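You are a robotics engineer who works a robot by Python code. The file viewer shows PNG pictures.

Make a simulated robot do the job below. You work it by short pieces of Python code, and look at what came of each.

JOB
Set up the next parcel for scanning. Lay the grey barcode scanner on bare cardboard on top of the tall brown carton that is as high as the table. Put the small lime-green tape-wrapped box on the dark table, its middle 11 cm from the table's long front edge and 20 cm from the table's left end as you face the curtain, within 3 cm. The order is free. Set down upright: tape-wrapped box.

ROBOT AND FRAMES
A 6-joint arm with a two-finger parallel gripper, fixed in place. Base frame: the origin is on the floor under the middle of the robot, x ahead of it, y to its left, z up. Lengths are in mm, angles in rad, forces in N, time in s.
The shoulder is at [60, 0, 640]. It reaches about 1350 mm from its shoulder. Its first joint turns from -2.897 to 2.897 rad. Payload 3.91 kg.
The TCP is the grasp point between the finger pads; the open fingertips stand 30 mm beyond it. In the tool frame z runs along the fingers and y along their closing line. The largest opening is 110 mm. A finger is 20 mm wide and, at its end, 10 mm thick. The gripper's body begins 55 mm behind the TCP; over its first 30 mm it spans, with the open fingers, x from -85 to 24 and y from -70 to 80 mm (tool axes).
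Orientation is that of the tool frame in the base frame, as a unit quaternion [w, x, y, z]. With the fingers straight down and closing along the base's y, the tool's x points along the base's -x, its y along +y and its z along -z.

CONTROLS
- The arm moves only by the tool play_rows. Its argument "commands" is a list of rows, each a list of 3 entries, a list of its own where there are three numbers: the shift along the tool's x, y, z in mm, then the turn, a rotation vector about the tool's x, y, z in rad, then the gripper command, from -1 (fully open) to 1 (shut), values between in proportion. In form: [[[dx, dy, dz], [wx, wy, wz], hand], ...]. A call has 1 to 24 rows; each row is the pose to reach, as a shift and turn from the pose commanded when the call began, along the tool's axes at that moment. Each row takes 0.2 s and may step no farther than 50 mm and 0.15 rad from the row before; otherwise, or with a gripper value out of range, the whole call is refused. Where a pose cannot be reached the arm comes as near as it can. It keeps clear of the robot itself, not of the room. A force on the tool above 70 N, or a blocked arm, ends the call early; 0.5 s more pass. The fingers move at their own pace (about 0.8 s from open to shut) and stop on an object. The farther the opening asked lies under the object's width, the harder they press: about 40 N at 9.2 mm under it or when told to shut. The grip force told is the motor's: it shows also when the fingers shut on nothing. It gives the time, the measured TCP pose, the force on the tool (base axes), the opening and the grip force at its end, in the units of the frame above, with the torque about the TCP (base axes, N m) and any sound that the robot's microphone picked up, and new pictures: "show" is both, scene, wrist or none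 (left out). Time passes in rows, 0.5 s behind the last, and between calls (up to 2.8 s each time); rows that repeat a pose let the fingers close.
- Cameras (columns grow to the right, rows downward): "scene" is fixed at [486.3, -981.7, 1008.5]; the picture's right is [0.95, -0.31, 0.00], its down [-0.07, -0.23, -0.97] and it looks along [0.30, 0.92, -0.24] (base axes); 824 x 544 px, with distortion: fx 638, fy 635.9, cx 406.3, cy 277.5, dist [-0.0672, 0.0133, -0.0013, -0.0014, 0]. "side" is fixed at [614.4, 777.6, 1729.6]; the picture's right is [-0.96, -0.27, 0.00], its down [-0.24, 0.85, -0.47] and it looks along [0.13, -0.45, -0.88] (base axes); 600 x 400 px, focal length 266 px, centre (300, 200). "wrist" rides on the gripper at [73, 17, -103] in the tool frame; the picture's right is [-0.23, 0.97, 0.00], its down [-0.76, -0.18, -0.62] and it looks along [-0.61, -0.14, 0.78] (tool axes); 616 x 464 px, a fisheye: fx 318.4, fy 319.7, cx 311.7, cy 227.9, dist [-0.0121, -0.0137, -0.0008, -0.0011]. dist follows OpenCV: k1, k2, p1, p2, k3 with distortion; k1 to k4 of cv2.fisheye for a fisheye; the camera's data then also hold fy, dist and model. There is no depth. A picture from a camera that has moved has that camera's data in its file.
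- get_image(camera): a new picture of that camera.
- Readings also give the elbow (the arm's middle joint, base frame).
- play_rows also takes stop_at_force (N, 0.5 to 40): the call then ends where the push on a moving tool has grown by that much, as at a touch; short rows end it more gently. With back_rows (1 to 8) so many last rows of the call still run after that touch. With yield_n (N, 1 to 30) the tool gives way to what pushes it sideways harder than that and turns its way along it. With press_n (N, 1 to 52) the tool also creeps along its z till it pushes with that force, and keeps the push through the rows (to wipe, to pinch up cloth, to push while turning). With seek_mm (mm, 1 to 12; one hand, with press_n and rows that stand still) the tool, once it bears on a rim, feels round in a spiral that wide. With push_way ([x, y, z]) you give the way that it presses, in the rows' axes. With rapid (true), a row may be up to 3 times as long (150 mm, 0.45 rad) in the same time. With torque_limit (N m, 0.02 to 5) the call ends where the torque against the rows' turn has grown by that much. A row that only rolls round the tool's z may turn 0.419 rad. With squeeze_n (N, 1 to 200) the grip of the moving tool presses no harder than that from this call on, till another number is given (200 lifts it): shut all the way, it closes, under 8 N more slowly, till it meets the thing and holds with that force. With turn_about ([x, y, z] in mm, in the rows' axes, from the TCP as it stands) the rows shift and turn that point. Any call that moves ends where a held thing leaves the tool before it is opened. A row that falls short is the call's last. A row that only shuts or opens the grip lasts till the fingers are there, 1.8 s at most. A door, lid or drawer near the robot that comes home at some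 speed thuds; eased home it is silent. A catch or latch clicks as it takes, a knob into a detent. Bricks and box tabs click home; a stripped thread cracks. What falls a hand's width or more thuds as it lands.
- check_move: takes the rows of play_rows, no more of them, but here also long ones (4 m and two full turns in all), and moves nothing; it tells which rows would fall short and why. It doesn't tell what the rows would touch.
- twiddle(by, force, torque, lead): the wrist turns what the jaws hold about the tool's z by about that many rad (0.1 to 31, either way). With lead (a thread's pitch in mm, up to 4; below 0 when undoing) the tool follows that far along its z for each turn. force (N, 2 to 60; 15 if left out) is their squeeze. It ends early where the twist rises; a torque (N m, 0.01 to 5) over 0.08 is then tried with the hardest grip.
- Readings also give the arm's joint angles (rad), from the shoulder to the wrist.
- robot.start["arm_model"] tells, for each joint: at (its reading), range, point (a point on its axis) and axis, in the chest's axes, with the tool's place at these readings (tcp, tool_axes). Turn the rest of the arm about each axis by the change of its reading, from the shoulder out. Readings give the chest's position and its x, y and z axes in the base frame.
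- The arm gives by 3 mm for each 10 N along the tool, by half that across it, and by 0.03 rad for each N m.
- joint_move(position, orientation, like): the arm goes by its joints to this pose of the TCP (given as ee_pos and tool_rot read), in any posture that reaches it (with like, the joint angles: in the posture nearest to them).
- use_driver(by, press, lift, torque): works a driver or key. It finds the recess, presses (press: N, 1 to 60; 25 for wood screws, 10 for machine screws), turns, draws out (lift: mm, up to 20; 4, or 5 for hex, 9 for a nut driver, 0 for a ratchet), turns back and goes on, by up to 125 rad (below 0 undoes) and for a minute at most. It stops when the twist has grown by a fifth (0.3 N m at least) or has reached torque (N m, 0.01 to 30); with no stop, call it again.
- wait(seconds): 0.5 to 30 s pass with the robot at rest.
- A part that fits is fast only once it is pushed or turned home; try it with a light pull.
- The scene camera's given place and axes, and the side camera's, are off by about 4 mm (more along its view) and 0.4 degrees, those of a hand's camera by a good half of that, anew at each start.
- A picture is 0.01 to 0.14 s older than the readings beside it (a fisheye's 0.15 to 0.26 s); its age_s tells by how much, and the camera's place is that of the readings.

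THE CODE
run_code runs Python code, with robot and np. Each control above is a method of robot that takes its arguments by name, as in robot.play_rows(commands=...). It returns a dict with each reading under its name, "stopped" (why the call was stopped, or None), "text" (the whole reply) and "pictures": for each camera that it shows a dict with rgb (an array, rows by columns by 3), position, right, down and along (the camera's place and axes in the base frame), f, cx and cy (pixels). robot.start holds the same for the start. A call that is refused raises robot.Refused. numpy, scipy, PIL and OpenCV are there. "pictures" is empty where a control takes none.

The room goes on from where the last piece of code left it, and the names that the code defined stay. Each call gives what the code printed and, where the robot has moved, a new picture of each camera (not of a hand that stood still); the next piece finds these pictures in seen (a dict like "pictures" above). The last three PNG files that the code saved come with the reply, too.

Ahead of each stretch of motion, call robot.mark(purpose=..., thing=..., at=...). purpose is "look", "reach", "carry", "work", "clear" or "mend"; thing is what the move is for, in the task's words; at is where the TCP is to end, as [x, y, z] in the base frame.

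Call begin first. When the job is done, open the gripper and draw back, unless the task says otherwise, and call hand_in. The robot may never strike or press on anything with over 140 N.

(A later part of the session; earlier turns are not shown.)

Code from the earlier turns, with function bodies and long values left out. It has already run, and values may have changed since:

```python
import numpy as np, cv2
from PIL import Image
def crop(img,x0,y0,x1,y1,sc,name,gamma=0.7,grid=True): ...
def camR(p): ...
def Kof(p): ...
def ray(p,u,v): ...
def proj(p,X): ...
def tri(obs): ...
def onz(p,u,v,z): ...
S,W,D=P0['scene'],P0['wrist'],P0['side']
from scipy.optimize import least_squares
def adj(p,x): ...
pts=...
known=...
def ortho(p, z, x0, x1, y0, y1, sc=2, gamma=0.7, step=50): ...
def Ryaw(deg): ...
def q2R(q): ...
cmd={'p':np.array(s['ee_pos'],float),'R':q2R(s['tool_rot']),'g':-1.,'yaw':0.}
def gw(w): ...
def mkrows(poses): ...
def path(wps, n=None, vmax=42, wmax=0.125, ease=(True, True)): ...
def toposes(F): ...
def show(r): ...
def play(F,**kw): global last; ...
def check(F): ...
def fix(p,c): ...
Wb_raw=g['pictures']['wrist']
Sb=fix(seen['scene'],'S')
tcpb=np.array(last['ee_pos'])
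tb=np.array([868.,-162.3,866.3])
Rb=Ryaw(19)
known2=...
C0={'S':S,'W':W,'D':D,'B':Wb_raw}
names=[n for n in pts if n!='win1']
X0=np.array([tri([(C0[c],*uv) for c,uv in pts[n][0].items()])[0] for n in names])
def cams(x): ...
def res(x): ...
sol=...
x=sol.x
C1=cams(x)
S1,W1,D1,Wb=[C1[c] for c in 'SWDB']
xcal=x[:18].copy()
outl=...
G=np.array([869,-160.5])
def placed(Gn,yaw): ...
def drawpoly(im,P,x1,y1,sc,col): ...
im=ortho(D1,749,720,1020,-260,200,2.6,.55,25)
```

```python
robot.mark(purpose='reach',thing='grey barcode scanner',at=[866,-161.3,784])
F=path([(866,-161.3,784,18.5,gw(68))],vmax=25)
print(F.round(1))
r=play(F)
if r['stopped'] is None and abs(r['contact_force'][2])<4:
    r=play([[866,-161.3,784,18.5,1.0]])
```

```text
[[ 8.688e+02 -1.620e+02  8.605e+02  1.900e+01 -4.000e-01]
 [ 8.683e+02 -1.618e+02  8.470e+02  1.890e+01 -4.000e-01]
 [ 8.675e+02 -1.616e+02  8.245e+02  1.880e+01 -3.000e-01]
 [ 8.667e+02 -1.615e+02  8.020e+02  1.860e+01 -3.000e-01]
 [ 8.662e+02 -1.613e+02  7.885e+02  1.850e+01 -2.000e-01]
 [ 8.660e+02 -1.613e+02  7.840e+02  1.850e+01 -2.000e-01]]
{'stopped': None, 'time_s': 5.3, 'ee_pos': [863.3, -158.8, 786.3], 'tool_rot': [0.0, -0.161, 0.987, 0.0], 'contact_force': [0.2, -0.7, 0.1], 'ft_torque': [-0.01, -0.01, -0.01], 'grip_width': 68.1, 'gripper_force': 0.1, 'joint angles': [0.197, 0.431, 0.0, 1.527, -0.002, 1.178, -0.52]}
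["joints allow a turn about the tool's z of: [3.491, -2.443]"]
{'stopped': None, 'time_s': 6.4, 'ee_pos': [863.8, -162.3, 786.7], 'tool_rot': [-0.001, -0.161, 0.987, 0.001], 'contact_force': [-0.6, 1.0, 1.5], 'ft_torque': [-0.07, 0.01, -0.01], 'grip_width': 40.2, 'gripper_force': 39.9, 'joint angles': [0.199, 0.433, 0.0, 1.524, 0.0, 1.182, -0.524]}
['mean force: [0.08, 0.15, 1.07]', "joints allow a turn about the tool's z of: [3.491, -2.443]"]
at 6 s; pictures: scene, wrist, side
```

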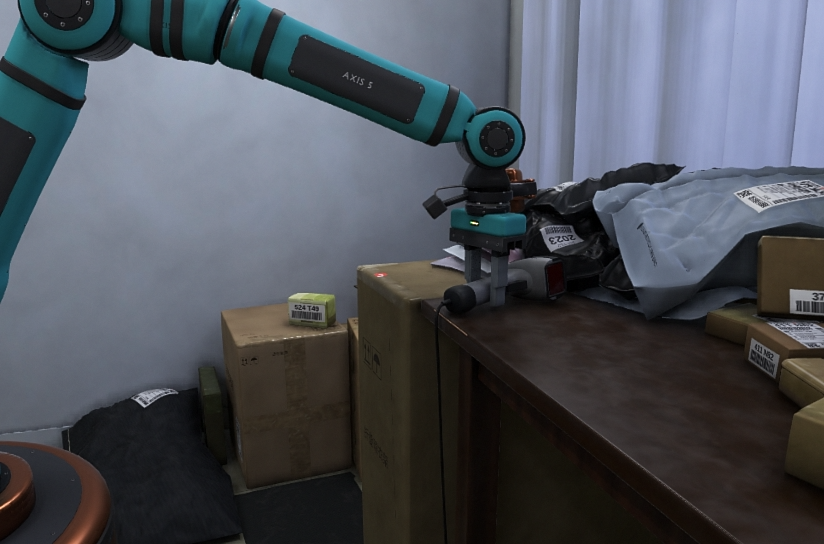

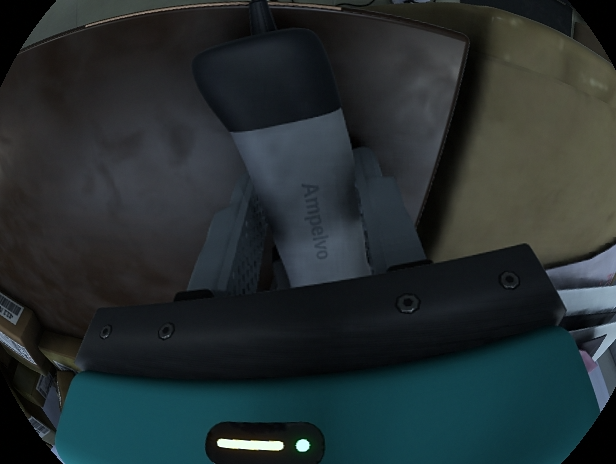

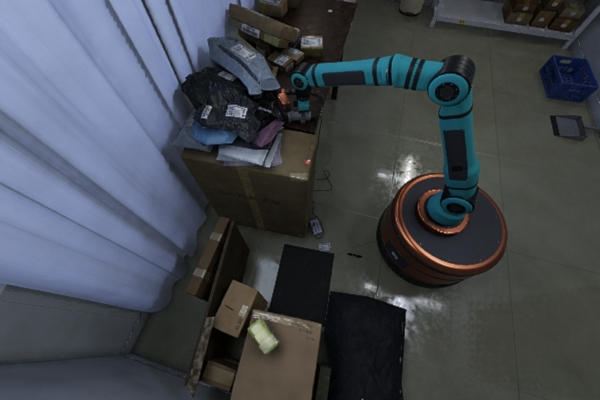

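```python
print('pink',tri([(Wb,407,234.5),(D1,284.5,122)]), tri([(S1,476,224),(D1,260,146)]))
Wg=seen['wrist']['rgb'].copy()
G=np.array([866,-161.3])
def placed(Gn,yaw):
    a=np.radians(yaw-18.5);Rm=np.array([[np.cos(a),-np.sin(a)],[np.sin(a),np.cos(a)]]); return (outl-G)@Rm.T+Gn
F=path([(863,-161,818,19,1),(838,-140,855,36,1),(820,-75,862,72,1),(829,-8,840,97,1),(831,2,812,100,1)],vmax=28,wmax=.11)
for f in F:
    P=placed(f[:2],f[3]); i=P[:,0].argmax(); print(f.round(0),P[i].round(0))
check(F)
robot.mark(purpose='carry',thing='grey barcode scanner',at=[831,2,784])
r=play(F)
```

```text
pink (array([933. , -84. , 789.1]), [array([ 0.8, -2.2]), array([-0.3, -0.3])]) (array([974.8, 114.7, 826.7]), [array([ 1.9, -1.1]), array([0.7, 0.7])])
[ 866. -161.  789.   19.    1.] [ 993. -172.]
[ 865. -161.  802.   19.    1.] [ 992. -172.]
[ 861. -160.  825.   20.    1.] [ 988. -168.]
[ 851. -153.  843.   26.    1.] [ 978. -147.]
[ 842. -145.  852.   32.    1.] [ 968. -126.]
[ 836. -137.  856.   38.    1.] [ 959. -104.]
[ 831. -127.  858.   45.    1.] [950. -81.]
[ 827. -117.  860.   51.    1.] [940. -58.]
[ 824. -105.  861.   57.    1.] [930. -48.]
[821. -93. 862.  63.   1.] [921. -25.]
[820. -80. 862.  69.   1.] [912.  -2.]
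[820. -66. 862.  76.   1.] [903.  22.]
[822. -51. 859.  82.   1.] [895.  46.]
[825. -34. 854.  88.   1.] [886.  70.]
[828. -16. 846.  94.   1.] [878.  94.]
[830.  -3. 830.  99.   1.] [872. 111.]
[831.   1. 816. 100.   1.] [870. 115.]
[831.   2. 812. 100.   1.] [870. 116.]
every row is in reach
{'stopped': None, 'time_s': 10.5, 'ee_pos': [828.4, 2.4, 812.8], 'tool_rot': [0.002, 0.765, -0.644, 0.001], 'contact_force': [-0.2, -0.1, -1.9], 'ft_torque': [-0.09, -0.02, 0.0], 'grip_width': 40.2, 'gripper_force': 39.8, 'joint angles': [-0.003, 0.337, 0.0, 1.618, -0.002, 1.185, -1.737]}
["joints allow a turn about the tool's z of: [4.712, -1.222]"]
at 11 s; pictures: scene, wrist, side
```

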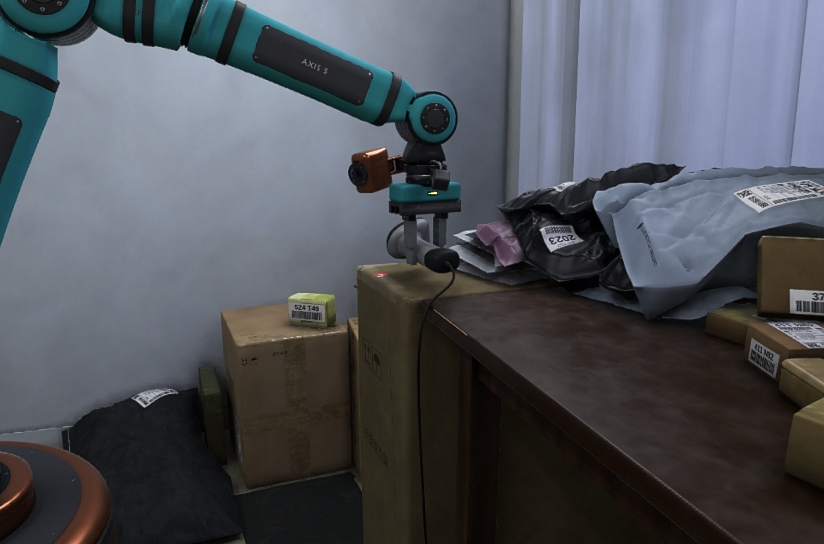

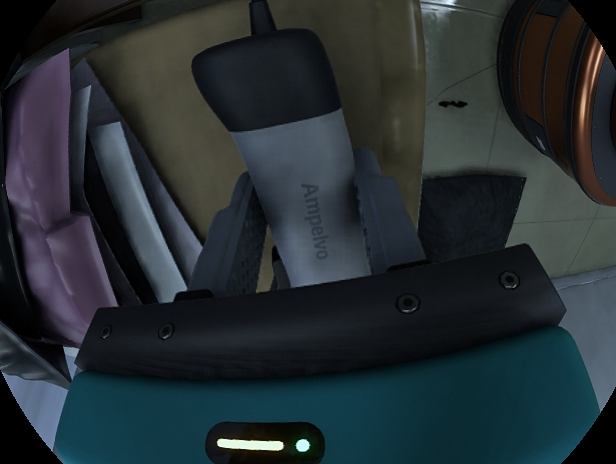

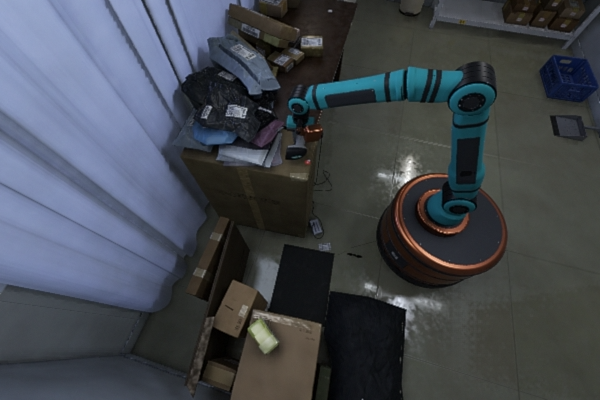

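```python
Sc=fix(seen['scene'],'S'); Dc=fix(seen['side'],'D'); Wc=fix(seen['wrist'],'W')
crop(Sc['rgb'],340,130,540,340,5,'a.png',.6)
im=ortho(Dc,812,720,1020,-260,200,2.6,.55,25); drawpoly(im,placed([831,2],100),1020,200,2.6,(255,0,0)); Image.fromarray(im).save('b.png')
im=ortho(Wc,749,720,1020,-260,200,2.6,.55,25); drawpoly(im,placed([831,2],100),1020,200,2.6,(255,0,0)); Image.fromarray(im).save('c.png')
```

```text
at 11 s; pictures: a.png, b.png, c.png
```

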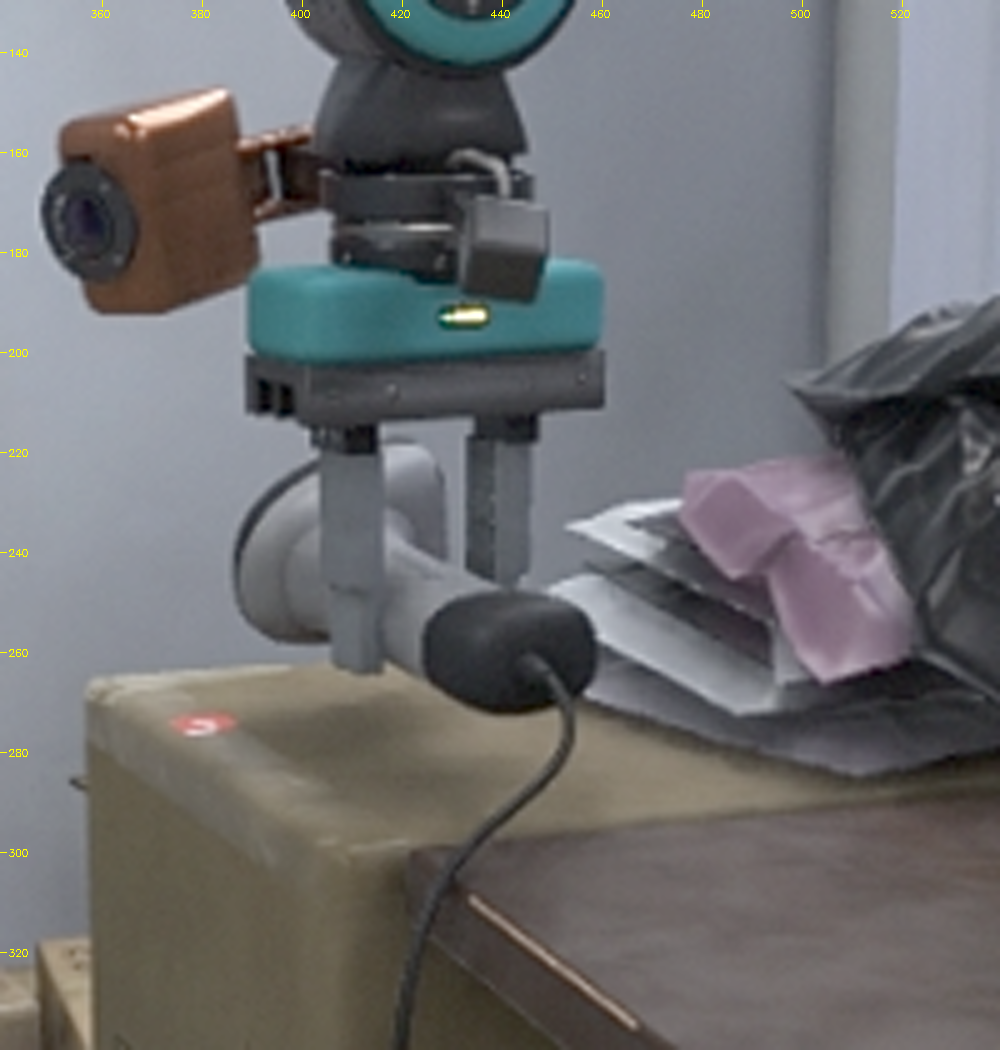

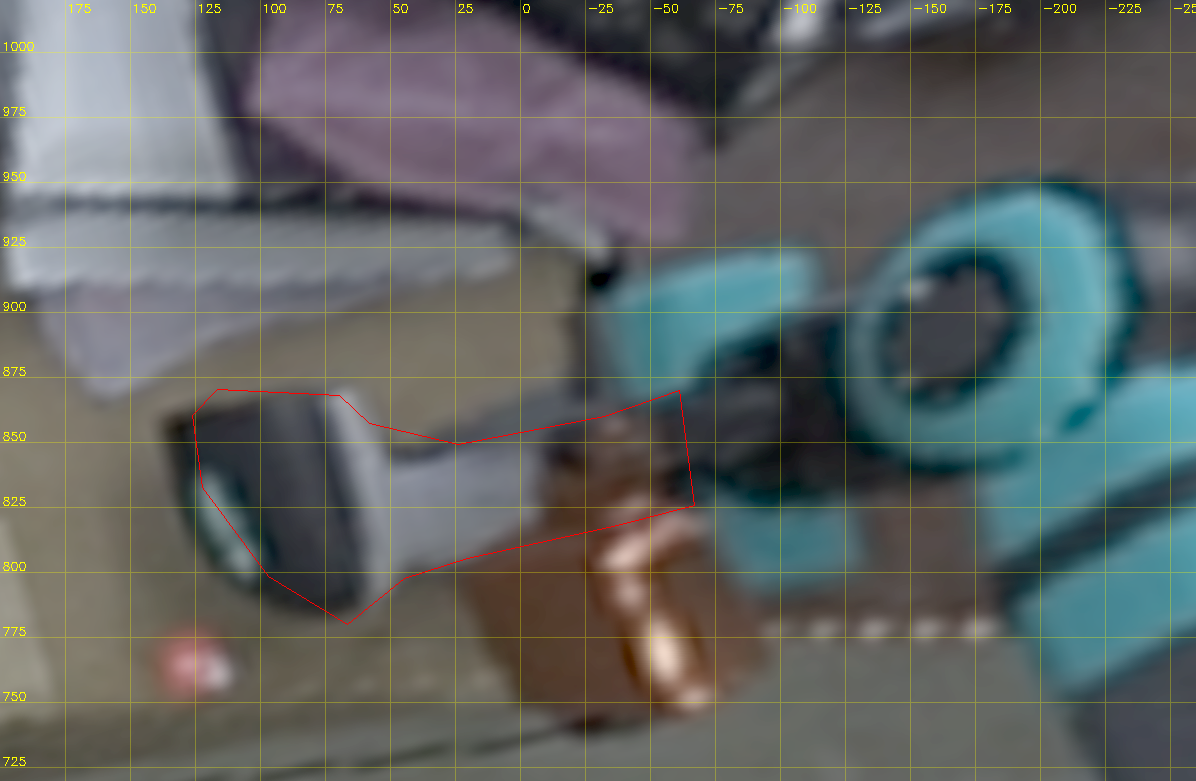

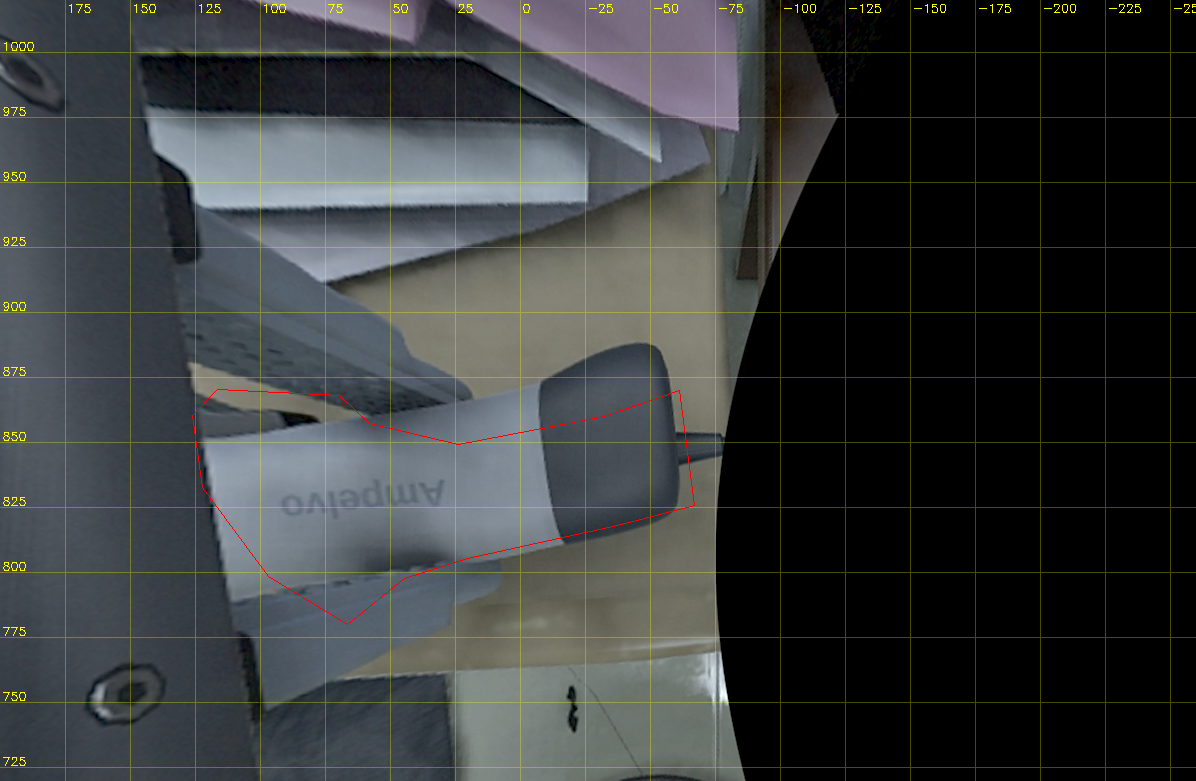

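```python
robot.mark(purpose='carry',thing='grey barcode scanner',at=[834,5,784])
F=[[832,3,806,100,1],[833.5,4.5,800,100,1],[834,5,795,100,1],[834,5,791,100,1]]+[[834,5,z,100,1] for z in (788.5,786.5,785,783.5,782,780.5,779,777.5)]
r=play(F,stop_at_force=3)
```

```text
{'stopped': "stopped in row 11: the force on the tool changed by as much as was asked; the commanded pose now lies on the row's line, as far along as the tool got", 'time_s': 13.6, 'ee_pos': [831.2, 6.3, 784.9], 'tool_rot': [0.001, 0.765, -0.644, 0.0], 'contact_force': [0.2, -0.1, -0.9], 'ft_torque': [-0.08, -0.01, 0.01], 'grip_width': 40.2, 'gripper_force': 40.1, 'joint angles': [-0.007, 0.356, 0.0, 1.641, -0.002, 1.141, -1.733]}
["joints allow a turn about the tool's z of: [4.712, -1.222]", "stopped in row 11: the force on the tool changed by as much as was asked; the commanded pose now lies on the row's line, as far along as the tool got"]
at 14 s; pictures: scene, wrist, side
```

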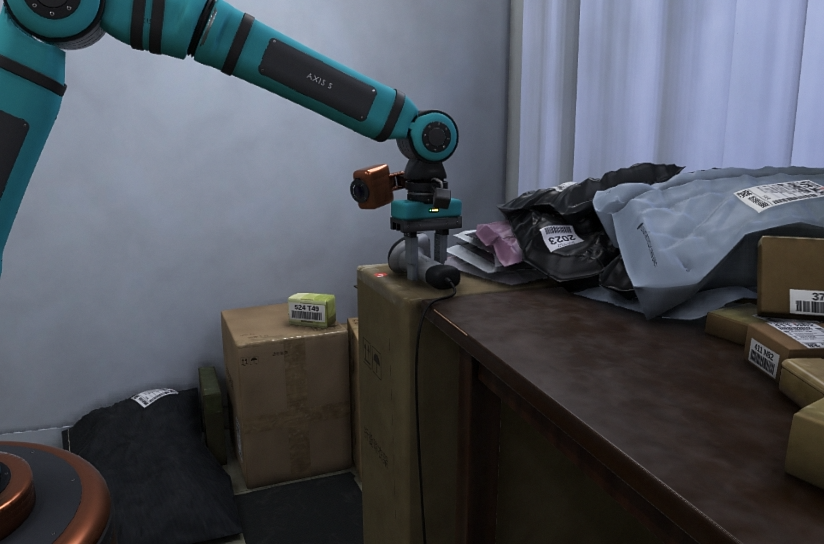

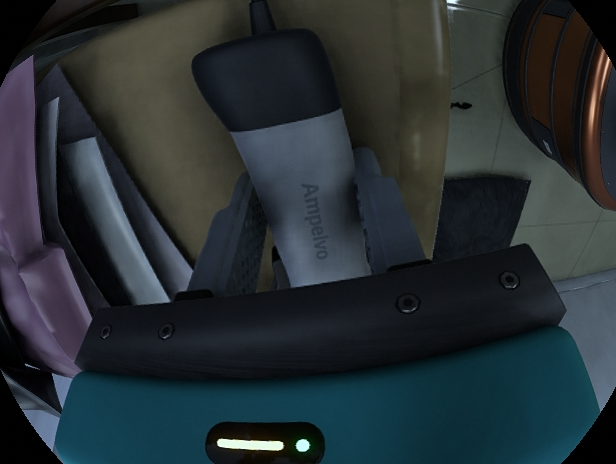

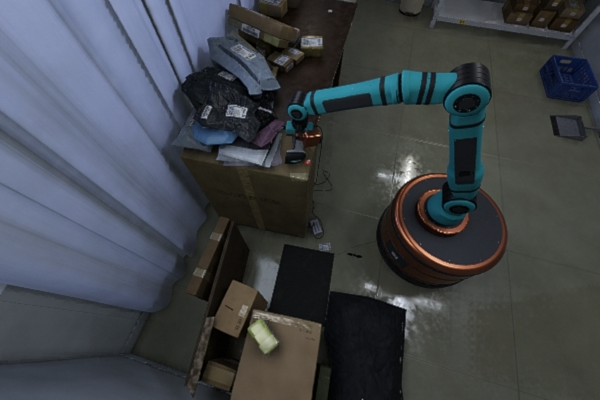

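```python
cmd['p']=np.array([831.4,5.4,784.7])
robot.mark(purpose='clear',thing='grey barcode scanner',at=[831,5,870])
r=play([[831.4,5.4,784.7,100,gw(72)]])
F=path([(831,6,845,100,gw(72)),(824,50,888,102,gw(76)),(800,260,870,116,gw(90)),(772,620,725,138,gw(102)),(763.5,801,590,148,gw(102))],vmax=49)
print(len(F));print(F.round(0)); check(F)
```

```text
{'stopped': None, 'time_s': 14.1, 'ee_pos': [830.8, 5.8, 784.7], 'tool_rot': [0.003, 0.765, -0.644, 0.0], 'contact_force': [0.2, 0.4, -0.7], 'ft_torque': [-0.02, 0.02, 0.01], 'grip_width': 72.2, 'gripper_force': 0.1, 'joint angles': [-0.007, 0.356, 0.0, 1.642, -0.002, 1.141, -1.735]}
['mean force: [0.17, 0.23, -0.43]', "joints allow a turn about the tool's z of: [4.712, -1.222]"]
23
[[831.   5. 793. 100.  -0.]
 [831.   6. 817. 100.  -0.]
 [830.   9. 856. 100.  -0.]
 [825.  44. 887. 102.  -0.]
 [819.  91. 887. 104.  -0.]
 [813. 138. 884. 108.  -1.]
 [808. 186. 879. 111.  -1.]
 [803. 233. 874. 114.  -1.]
 [798. 280. 867. 117.  -1.]
 [794. 326. 857. 120.  -1.]
 [790. 372. 843. 123.  -1.]
 [786. 417. 826. 126.  -1.]
 [783. 460. 807. 129.  -1.]
 [780. 503. 787. 131.  -1.]
 [777. 546. 765. 134.  -1.]
 [774. 588. 742. 136.  -1.]
 [771. 630. 719. 139.  -1.]
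 [769. 670. 694. 141.  -1.]
 [767. 709. 666. 143.  -1.]
 [766. 747. 637. 145.  -1.]
 [764. 777. 611. 147.  -1.]
 [764. 795. 595. 148.  -1.]
 [763. 801. 590. 148.  -1.]]
every row is in reach
at 14 s; pictures: scene, wrist, side
```

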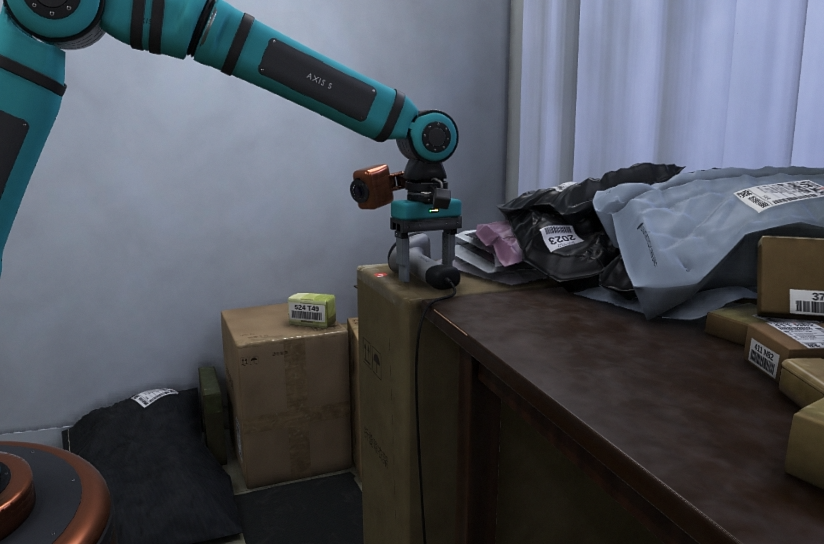

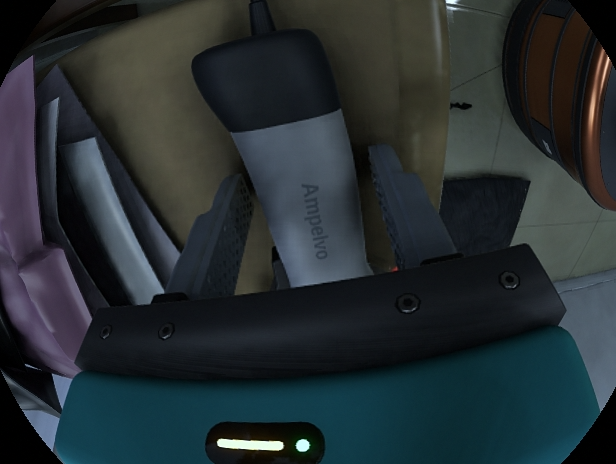

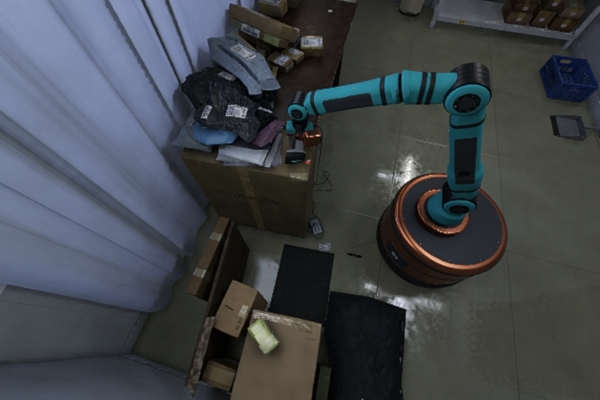

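```python
robot.mark(purpose='reach',thing='lime-green tape-wrapped box',at=[763.5,801,493])
r=play(F)
We=fix(robot.get_image(camera='wrist')['pictures']['wrist'],'W')
Image.fromarray(ortho(We,523,660,880,690,910,4,.7,20)).save('a.png')
Se=fix(robot.get_image(camera='scene')['pictures']['scene'],'S')
crop(Se['rgb'],260,200,520,350,4,'b.png',.6)
De=fix(robot.get_image(camera='side')['pictures']['side'],'D')
Image.fromarray(ortho(De,775,720,1020,-260,200,2.6,.55,25)).save('c.png')
```

```text
{'stopped': None, 'time_s': 20.1, 'ee_pos': [764.7, 800.6, 590.2], 'tool_rot': [0.0, 0.961, -0.276, 0.0], 'contact_force': [0.9, 0.0, -0.1], 'ft_torque': [-0.01, -0.01, 0.0], 'grip_width': 101.8, 'gripper_force': 0.1, 'joint angles': [-0.85, 1.002, 0.0, 0.867, 0.0, 1.265, -1.733]}
["joints allow a turn about the tool's z of: [4.712, -1.222]"]
at 20 s; pictures: scene, wrist, side, a.png, b.png, c.png
```

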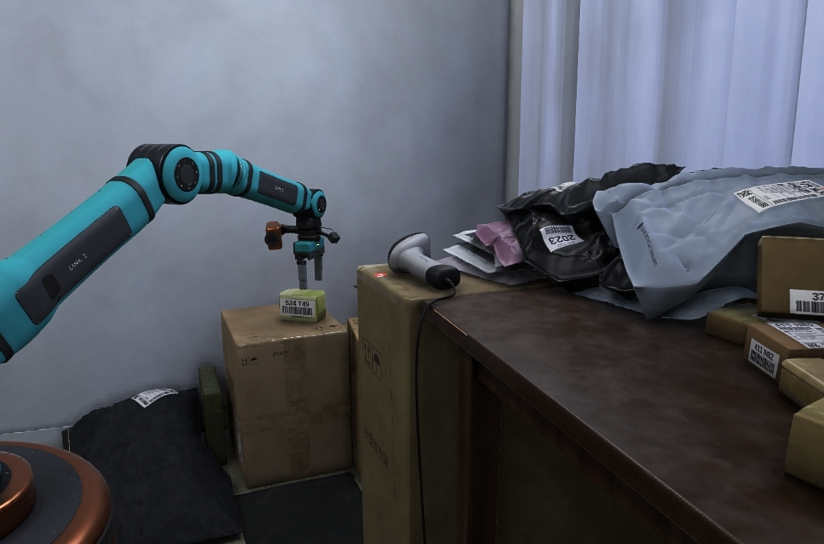

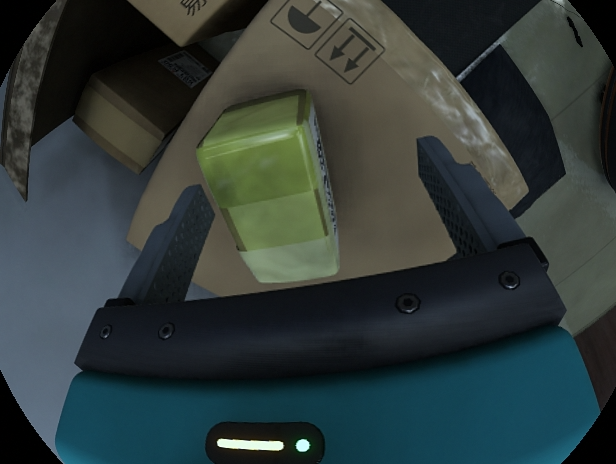

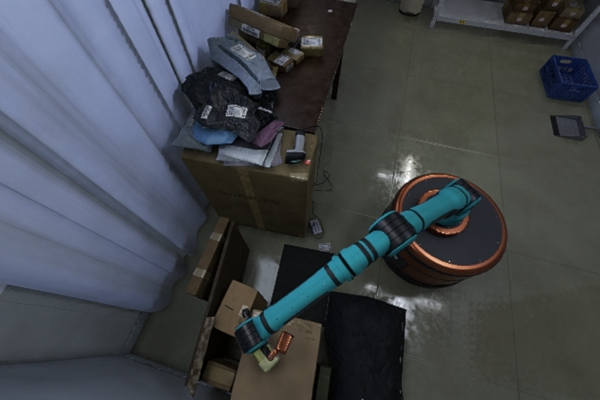

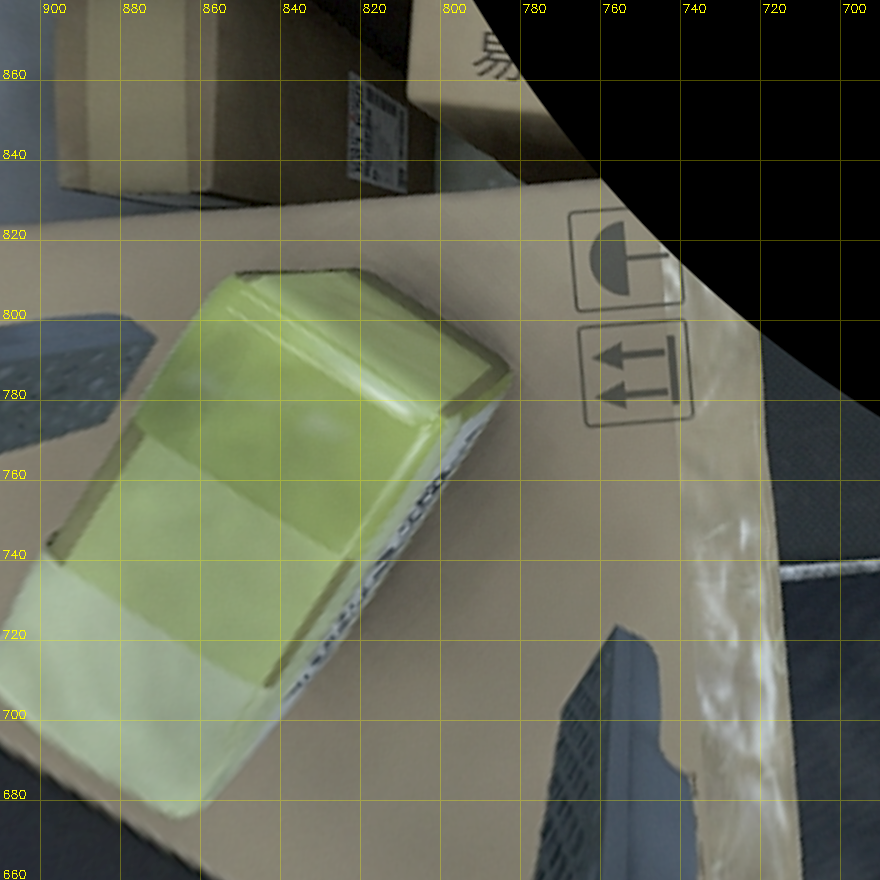

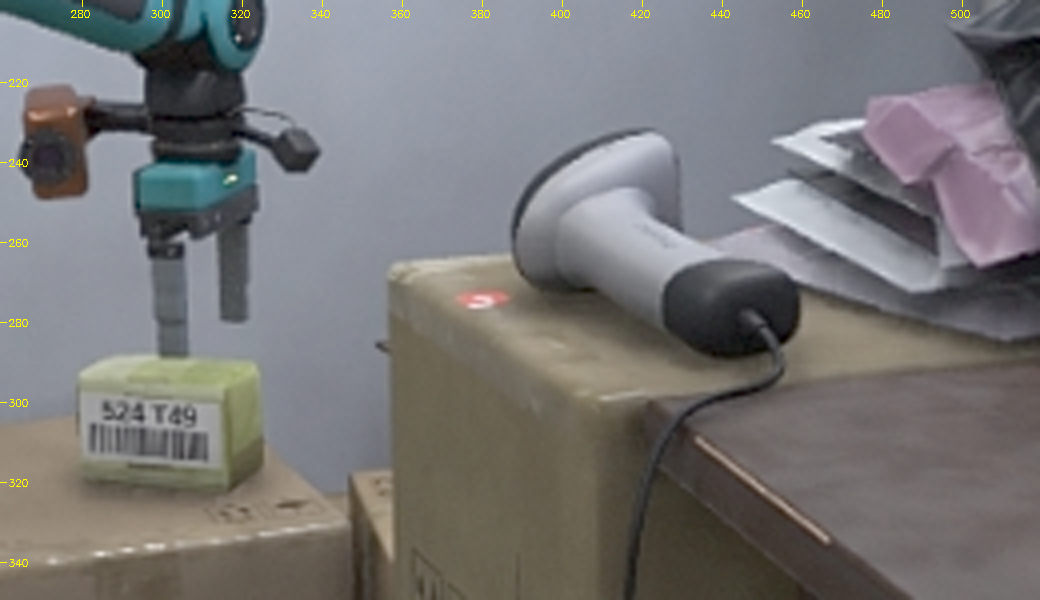

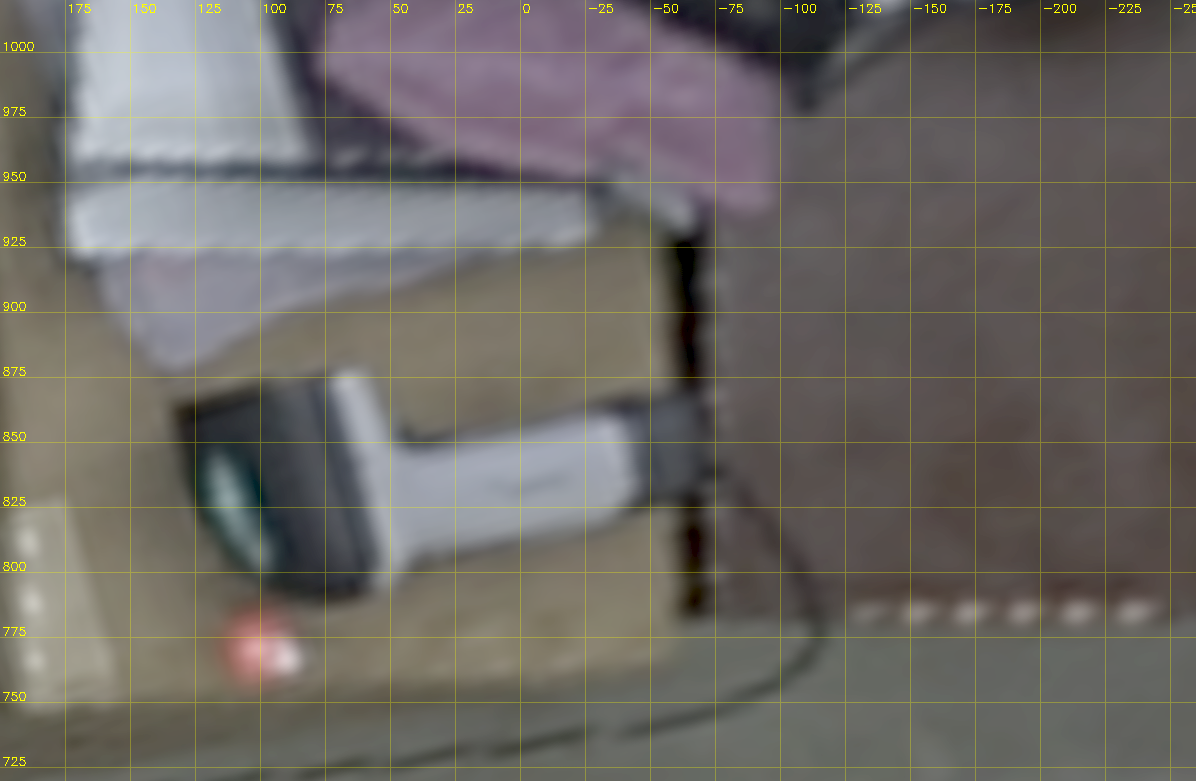

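```python
crop(Se['rgb'],210,250,370,380,7,'a.png')
crop(We['rgb'],170,70,370,300,4.5,'b.png',.7)
tc=np.array(last['ee_pos']);Rc=q2R(last['tool_rot'])
for sy in (-1,1): print(proj(Se,tc+Rc.apply([0,sy*55,30])))
d=np.abs(Se['rgb'].astype(int)-S['rgb'].astype(int)).max(2)
Image.fromarray(np.clip(d*4,0,255).astype(np.uint8)).save('c.png')
print(last['text'])
```

```text
[[318.62857137 279.63162746]]
[[303.90106884 288.63314612]]
time_s: 20.1
ee_pos: [764.7, 800.6, 590.2]
tool_rot: [0.0, 0.961, -0.276, 0.0]
contact_force: [0.9, 0.0, -0.1]
ft_torque: [-0.01, -0.01, 0.0]
grip_width: 101.8
gripper_force: 0.1
joint angles: [-0.85, 1.002, 0.0, 0.867, 0.0, 1.265, -1.733]
elbow: [407.3, 393.7, 919.8]
joints allow a turn about the tool's z of: [4.712, -1.222]
chest position: [62.4, 2.0, 640.3]
chest axes: [[1.0, 0.0, -0.0049], [0.0, 1.0, -0.0045], [0.0049, 0.0045, 1.0]]
at 20 s; pictures: a.png, b.png, c.png
```

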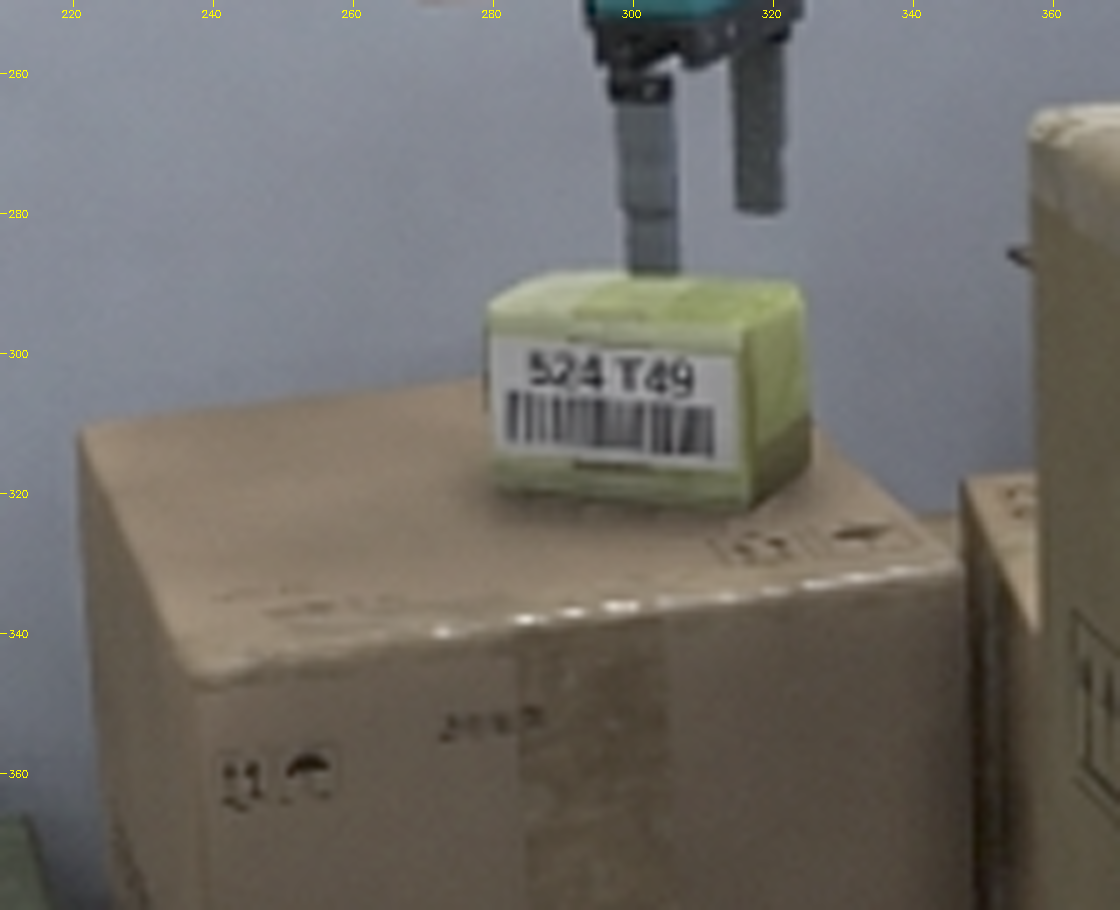

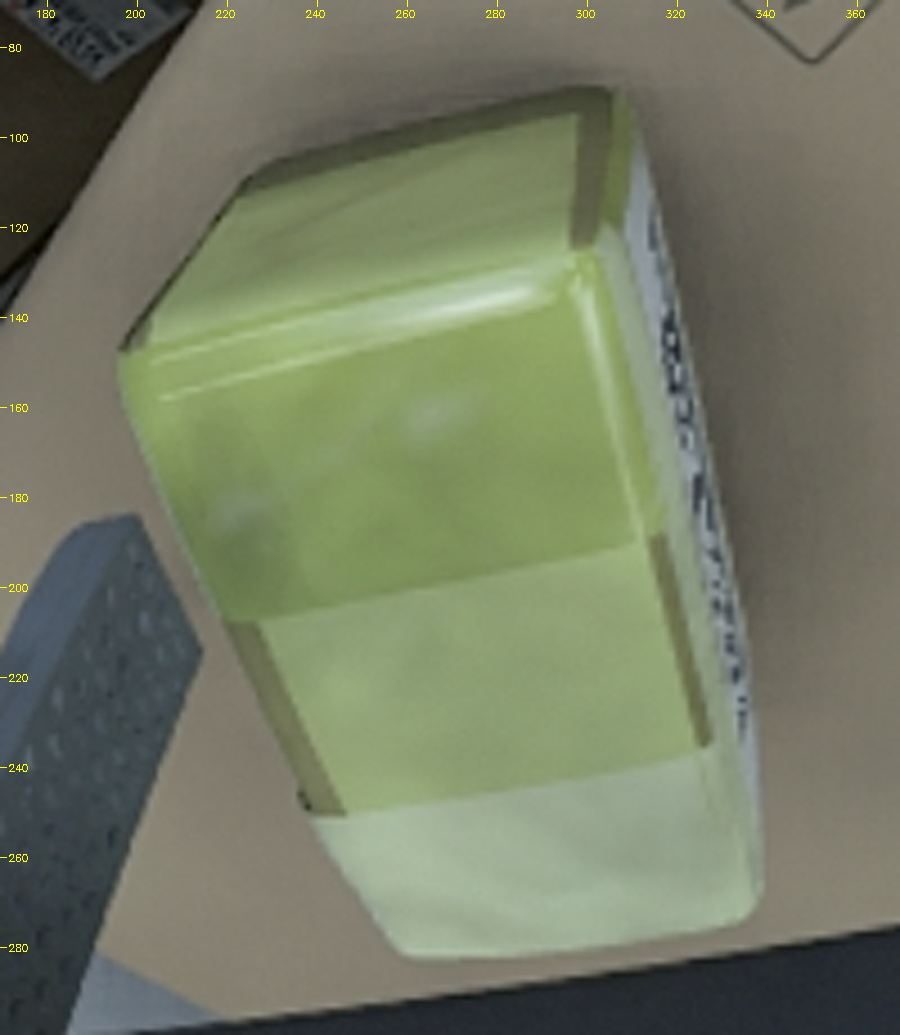

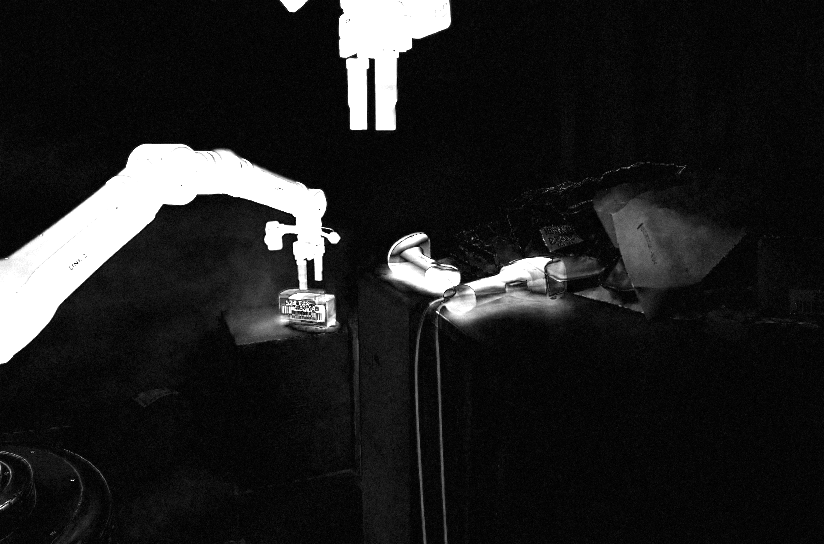

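```python
T={}
for nm,a,b in [('top near',(316,296),(302,129)),('top left',(279,294),(338,272)),('top right',(324.3,290.5),(197,150)),('top far',(288,288.7),(259,282)),('bot near',(317,322.5),(308,89)),('bot right',(325.7,315.5),(226,107))]:
    T[nm]=tri([(Se,*a),(We,*b)]); print(nm,T[nm])
c=np.mean([T[k][0] for k in ('top near','top left','top right','top far')],0); print(c)
for a,b in (('top near','top left'),('top right','top far')):
    v=T[b][0]-T[a][0]; print(np.degrees(np.arctan2(v[1],v[0])),np.linalg.norm(v))
Image.fromarray(ortho(We,c[2],660,840,760,940,5,.7,20)).save('a.png')
```

```text
top near (array([774.9, 799.3, 524.1]), [array([-0.5, -0.1]), array([-1.4, -2.4])])
top left (array([676.5, 861.8, 522.7]), [array([-0.2, -0.2]), array([-0.4, -1.3])])
top right (array([810.5, 851.4, 524.3]), [array([-0.,  0.]), array([-0.1, -0.2])])
top far (array([710.7, 915.3, 522.3]), [array([-0., -0.]), array([-0.1, -0.2])])
bot near (array([775. , 795.6, 444.1]), [array([-0.2, -0. ]), array([-0.5, -0.8])])
bot right (array([812.4, 850.8, 445.9]), [array([0.1, 0. ]), array([0.2, 0.2])])
[743.15 856.95 523.35]
147.57781389061307 116.5794578817383
147.36935445961694 118.52109516875039
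at 20 s; pictures: a.png
```

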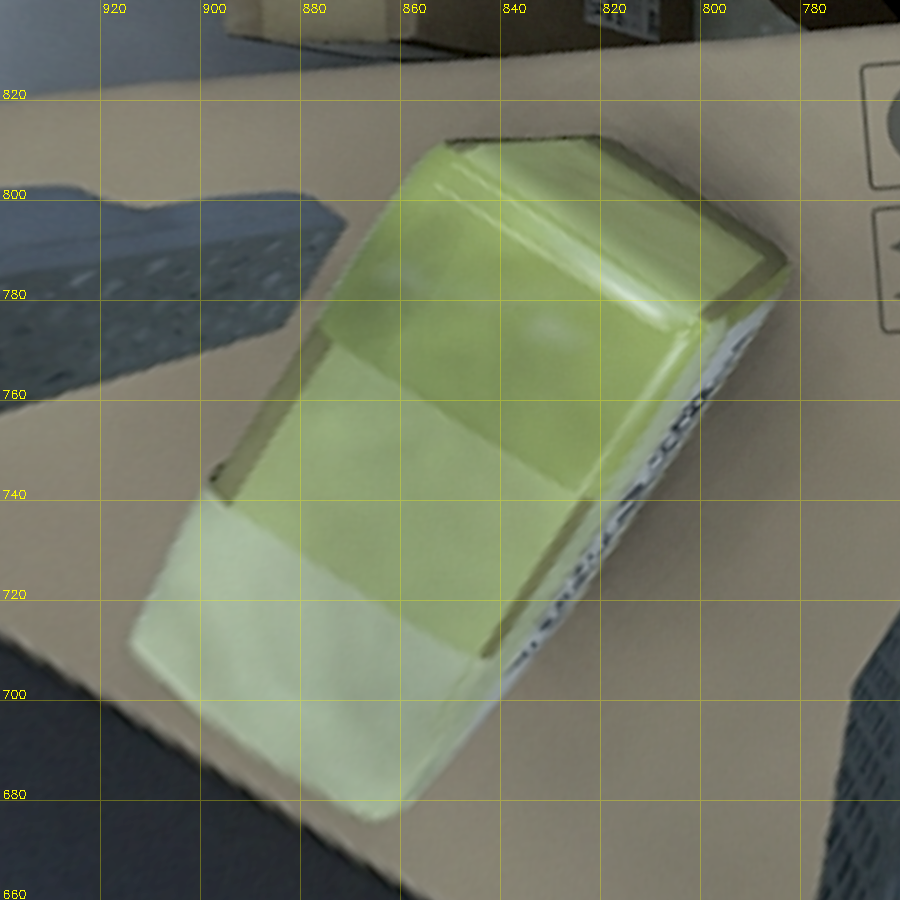

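```python
robot.mark(purpose='reach',thing='lime-green tape-wrapped box',at=[743,856,495])
F=path([(748,842,584,147.6,gw(102)),(742.5,856,558,147.5,gw(102)),(742.5,856,495,147.5,gw(102))],vmax=22)
print(F.round(1)); check(F)
r=play(F)
```

```text
[[762.3 804.1 590.  148.   -0.9]
 [758.9 813.4 589.6 147.9  -0.9]
 [753.1 828.7 587.7 147.7  -0.9]
 [746.5 845.9 581.2 147.6  -0.9]
 [742.9 855.1 564.2 147.5  -0.9]
 [742.5 856.  544.5 147.5  -0.9]
 [742.5 856.  524.7 147.5  -0.9]
 [742.5 856.  508.2 147.5  -0.9]
 [742.5 856.  498.3 147.5  -0.9]
 [742.5 856.  495.  147.5  -0.9]]
every row is in reach
{'stopped': None, 'time_s': 22.4, 'ee_pos': [742.2, 854.3, 494.7], 'tool_rot': [0.001, 0.96, -0.28, 0.0], 'contact_force': [0.5, 0.3, -0.2], 'ft_torque': [0.0, 0.02, 0.01], 'grip_width': 101.8, 'gripper_force': 0.1, 'joint angles': [-0.897, 1.14, 0.0, 0.768, -0.002, 1.229, -1.676]}
["joints allow a turn about the tool's z of: [4.538, -1.222]"]
at 22 s; pictures: scene, wrist, side
```

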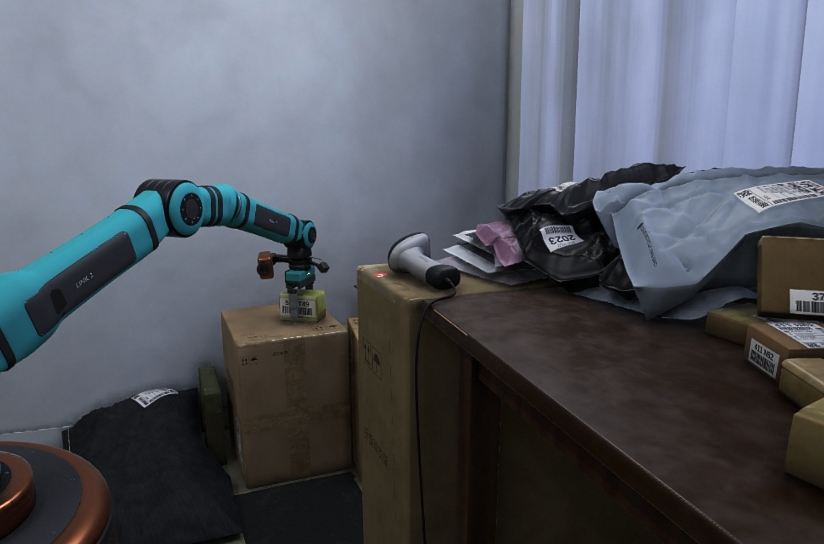

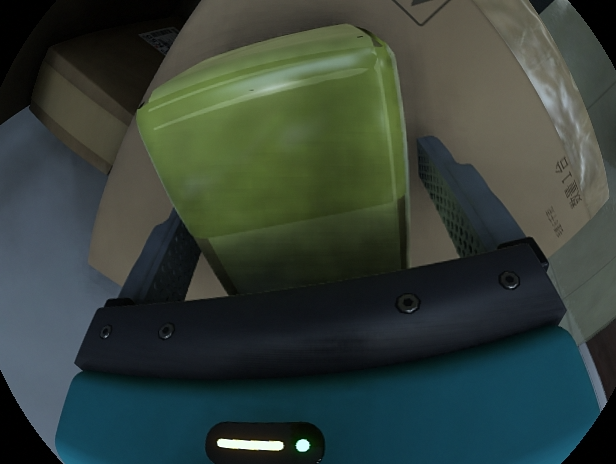

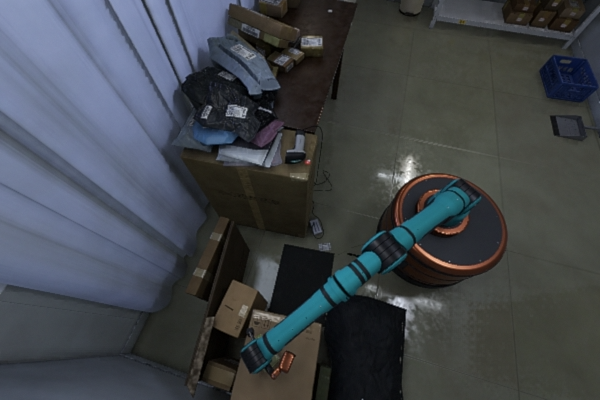

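```python
r=play([[742.5,856,495,147.5,1.0]],squeeze_n=25)
F1=path([(741,853,545,147.5,1),(735,760,680,143,1),(750,470,870,126,1),(800,200,925,111,1),(860,-80,920,97,1),(896,-265,880,90.5,1),(899,-298,832,90,1)],vmax=46)
print(len(F1)); print(F1.round(0))
```

```text
{'stopped': None, 'time_s': 24.5, 'ee_pos': [742.5, 854.5, 494.6], 'tool_rot': [0.001, 0.96, -0.28, -0.001], 'contact_force': [0.2, 0.7, 0.0], 'ft_torque': [-0.06, 0.0, 0.0], 'grip_width': 70.0, 'gripper_force': 23.9, 'joint angles': [-0.897, 1.141, 0.0, 0.766, 0.0, 1.23, -1.677]}
['mean force: [-0.11, 0.0, 0.14]', "joints allow a turn about the tool's z of: [4.538, -1.222]"]
34
[[ 742.  856.  502.  148.    1.]
 [ 742.  855.  525.  148.    1.]
 [ 740.  850.  562.  147.    1.]
 [ 738.  830.  602.  147.    1.]
 [ 736.  802.  637.  145.    1.]
 [ 735.  771.  669.  144.    1.]
 [ 735.  739.  700.  142.    1.]
 [ 736.  706.  730.  140.    1.]
 [ 737.  671.  759.  138.    1.]
 [ 739.  635.  785.  136.    1.]
 [ 741.  598.  810.  134.    1.]
 [ 743.  559.  832.  131.    1.]
 [ 746.  519.  851.  129.    1.]
 [ 749.  477.  868.  126.    1.]
 [ 754.  435.  881.  124.    1.]
 [ 760.  392.  893.  122.    1.]
 [ 768.  350.  905.  119.    1.]
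 [ 777.  307.  914.  117.    1.]
 [ 787.  263.  921.  114.    1.]
 [ 796.  220.  925.  112.    1.]
 [ 805.  176.  925.  110.    1.]
 [ 814.  132.  925.  107.    1.]
 [ 824.   88.  924.  105.    1.]
 [ 833.   45.  923.  103.    1.]
 [ 843.    1.  922.  101.    1.]
 [ 852.  -43.  921.   99.    1.]
 [ 861.  -87.  920.   97.    1.]
 [ 871. -130.  916.   95.    1.]
 [ 880. -174.  909.   93.    1.]
 [ 888. -216.  899.   92.    1.]
 [ 895. -258.  884.   91.    1.]
 [ 898. -284.  858.   90.    1.]
 [ 899. -295.  839.   90.    1.]
 [ 899. -298.  832.   90.    1.]]
at 24 s; pictures: scene, wrist, side
```

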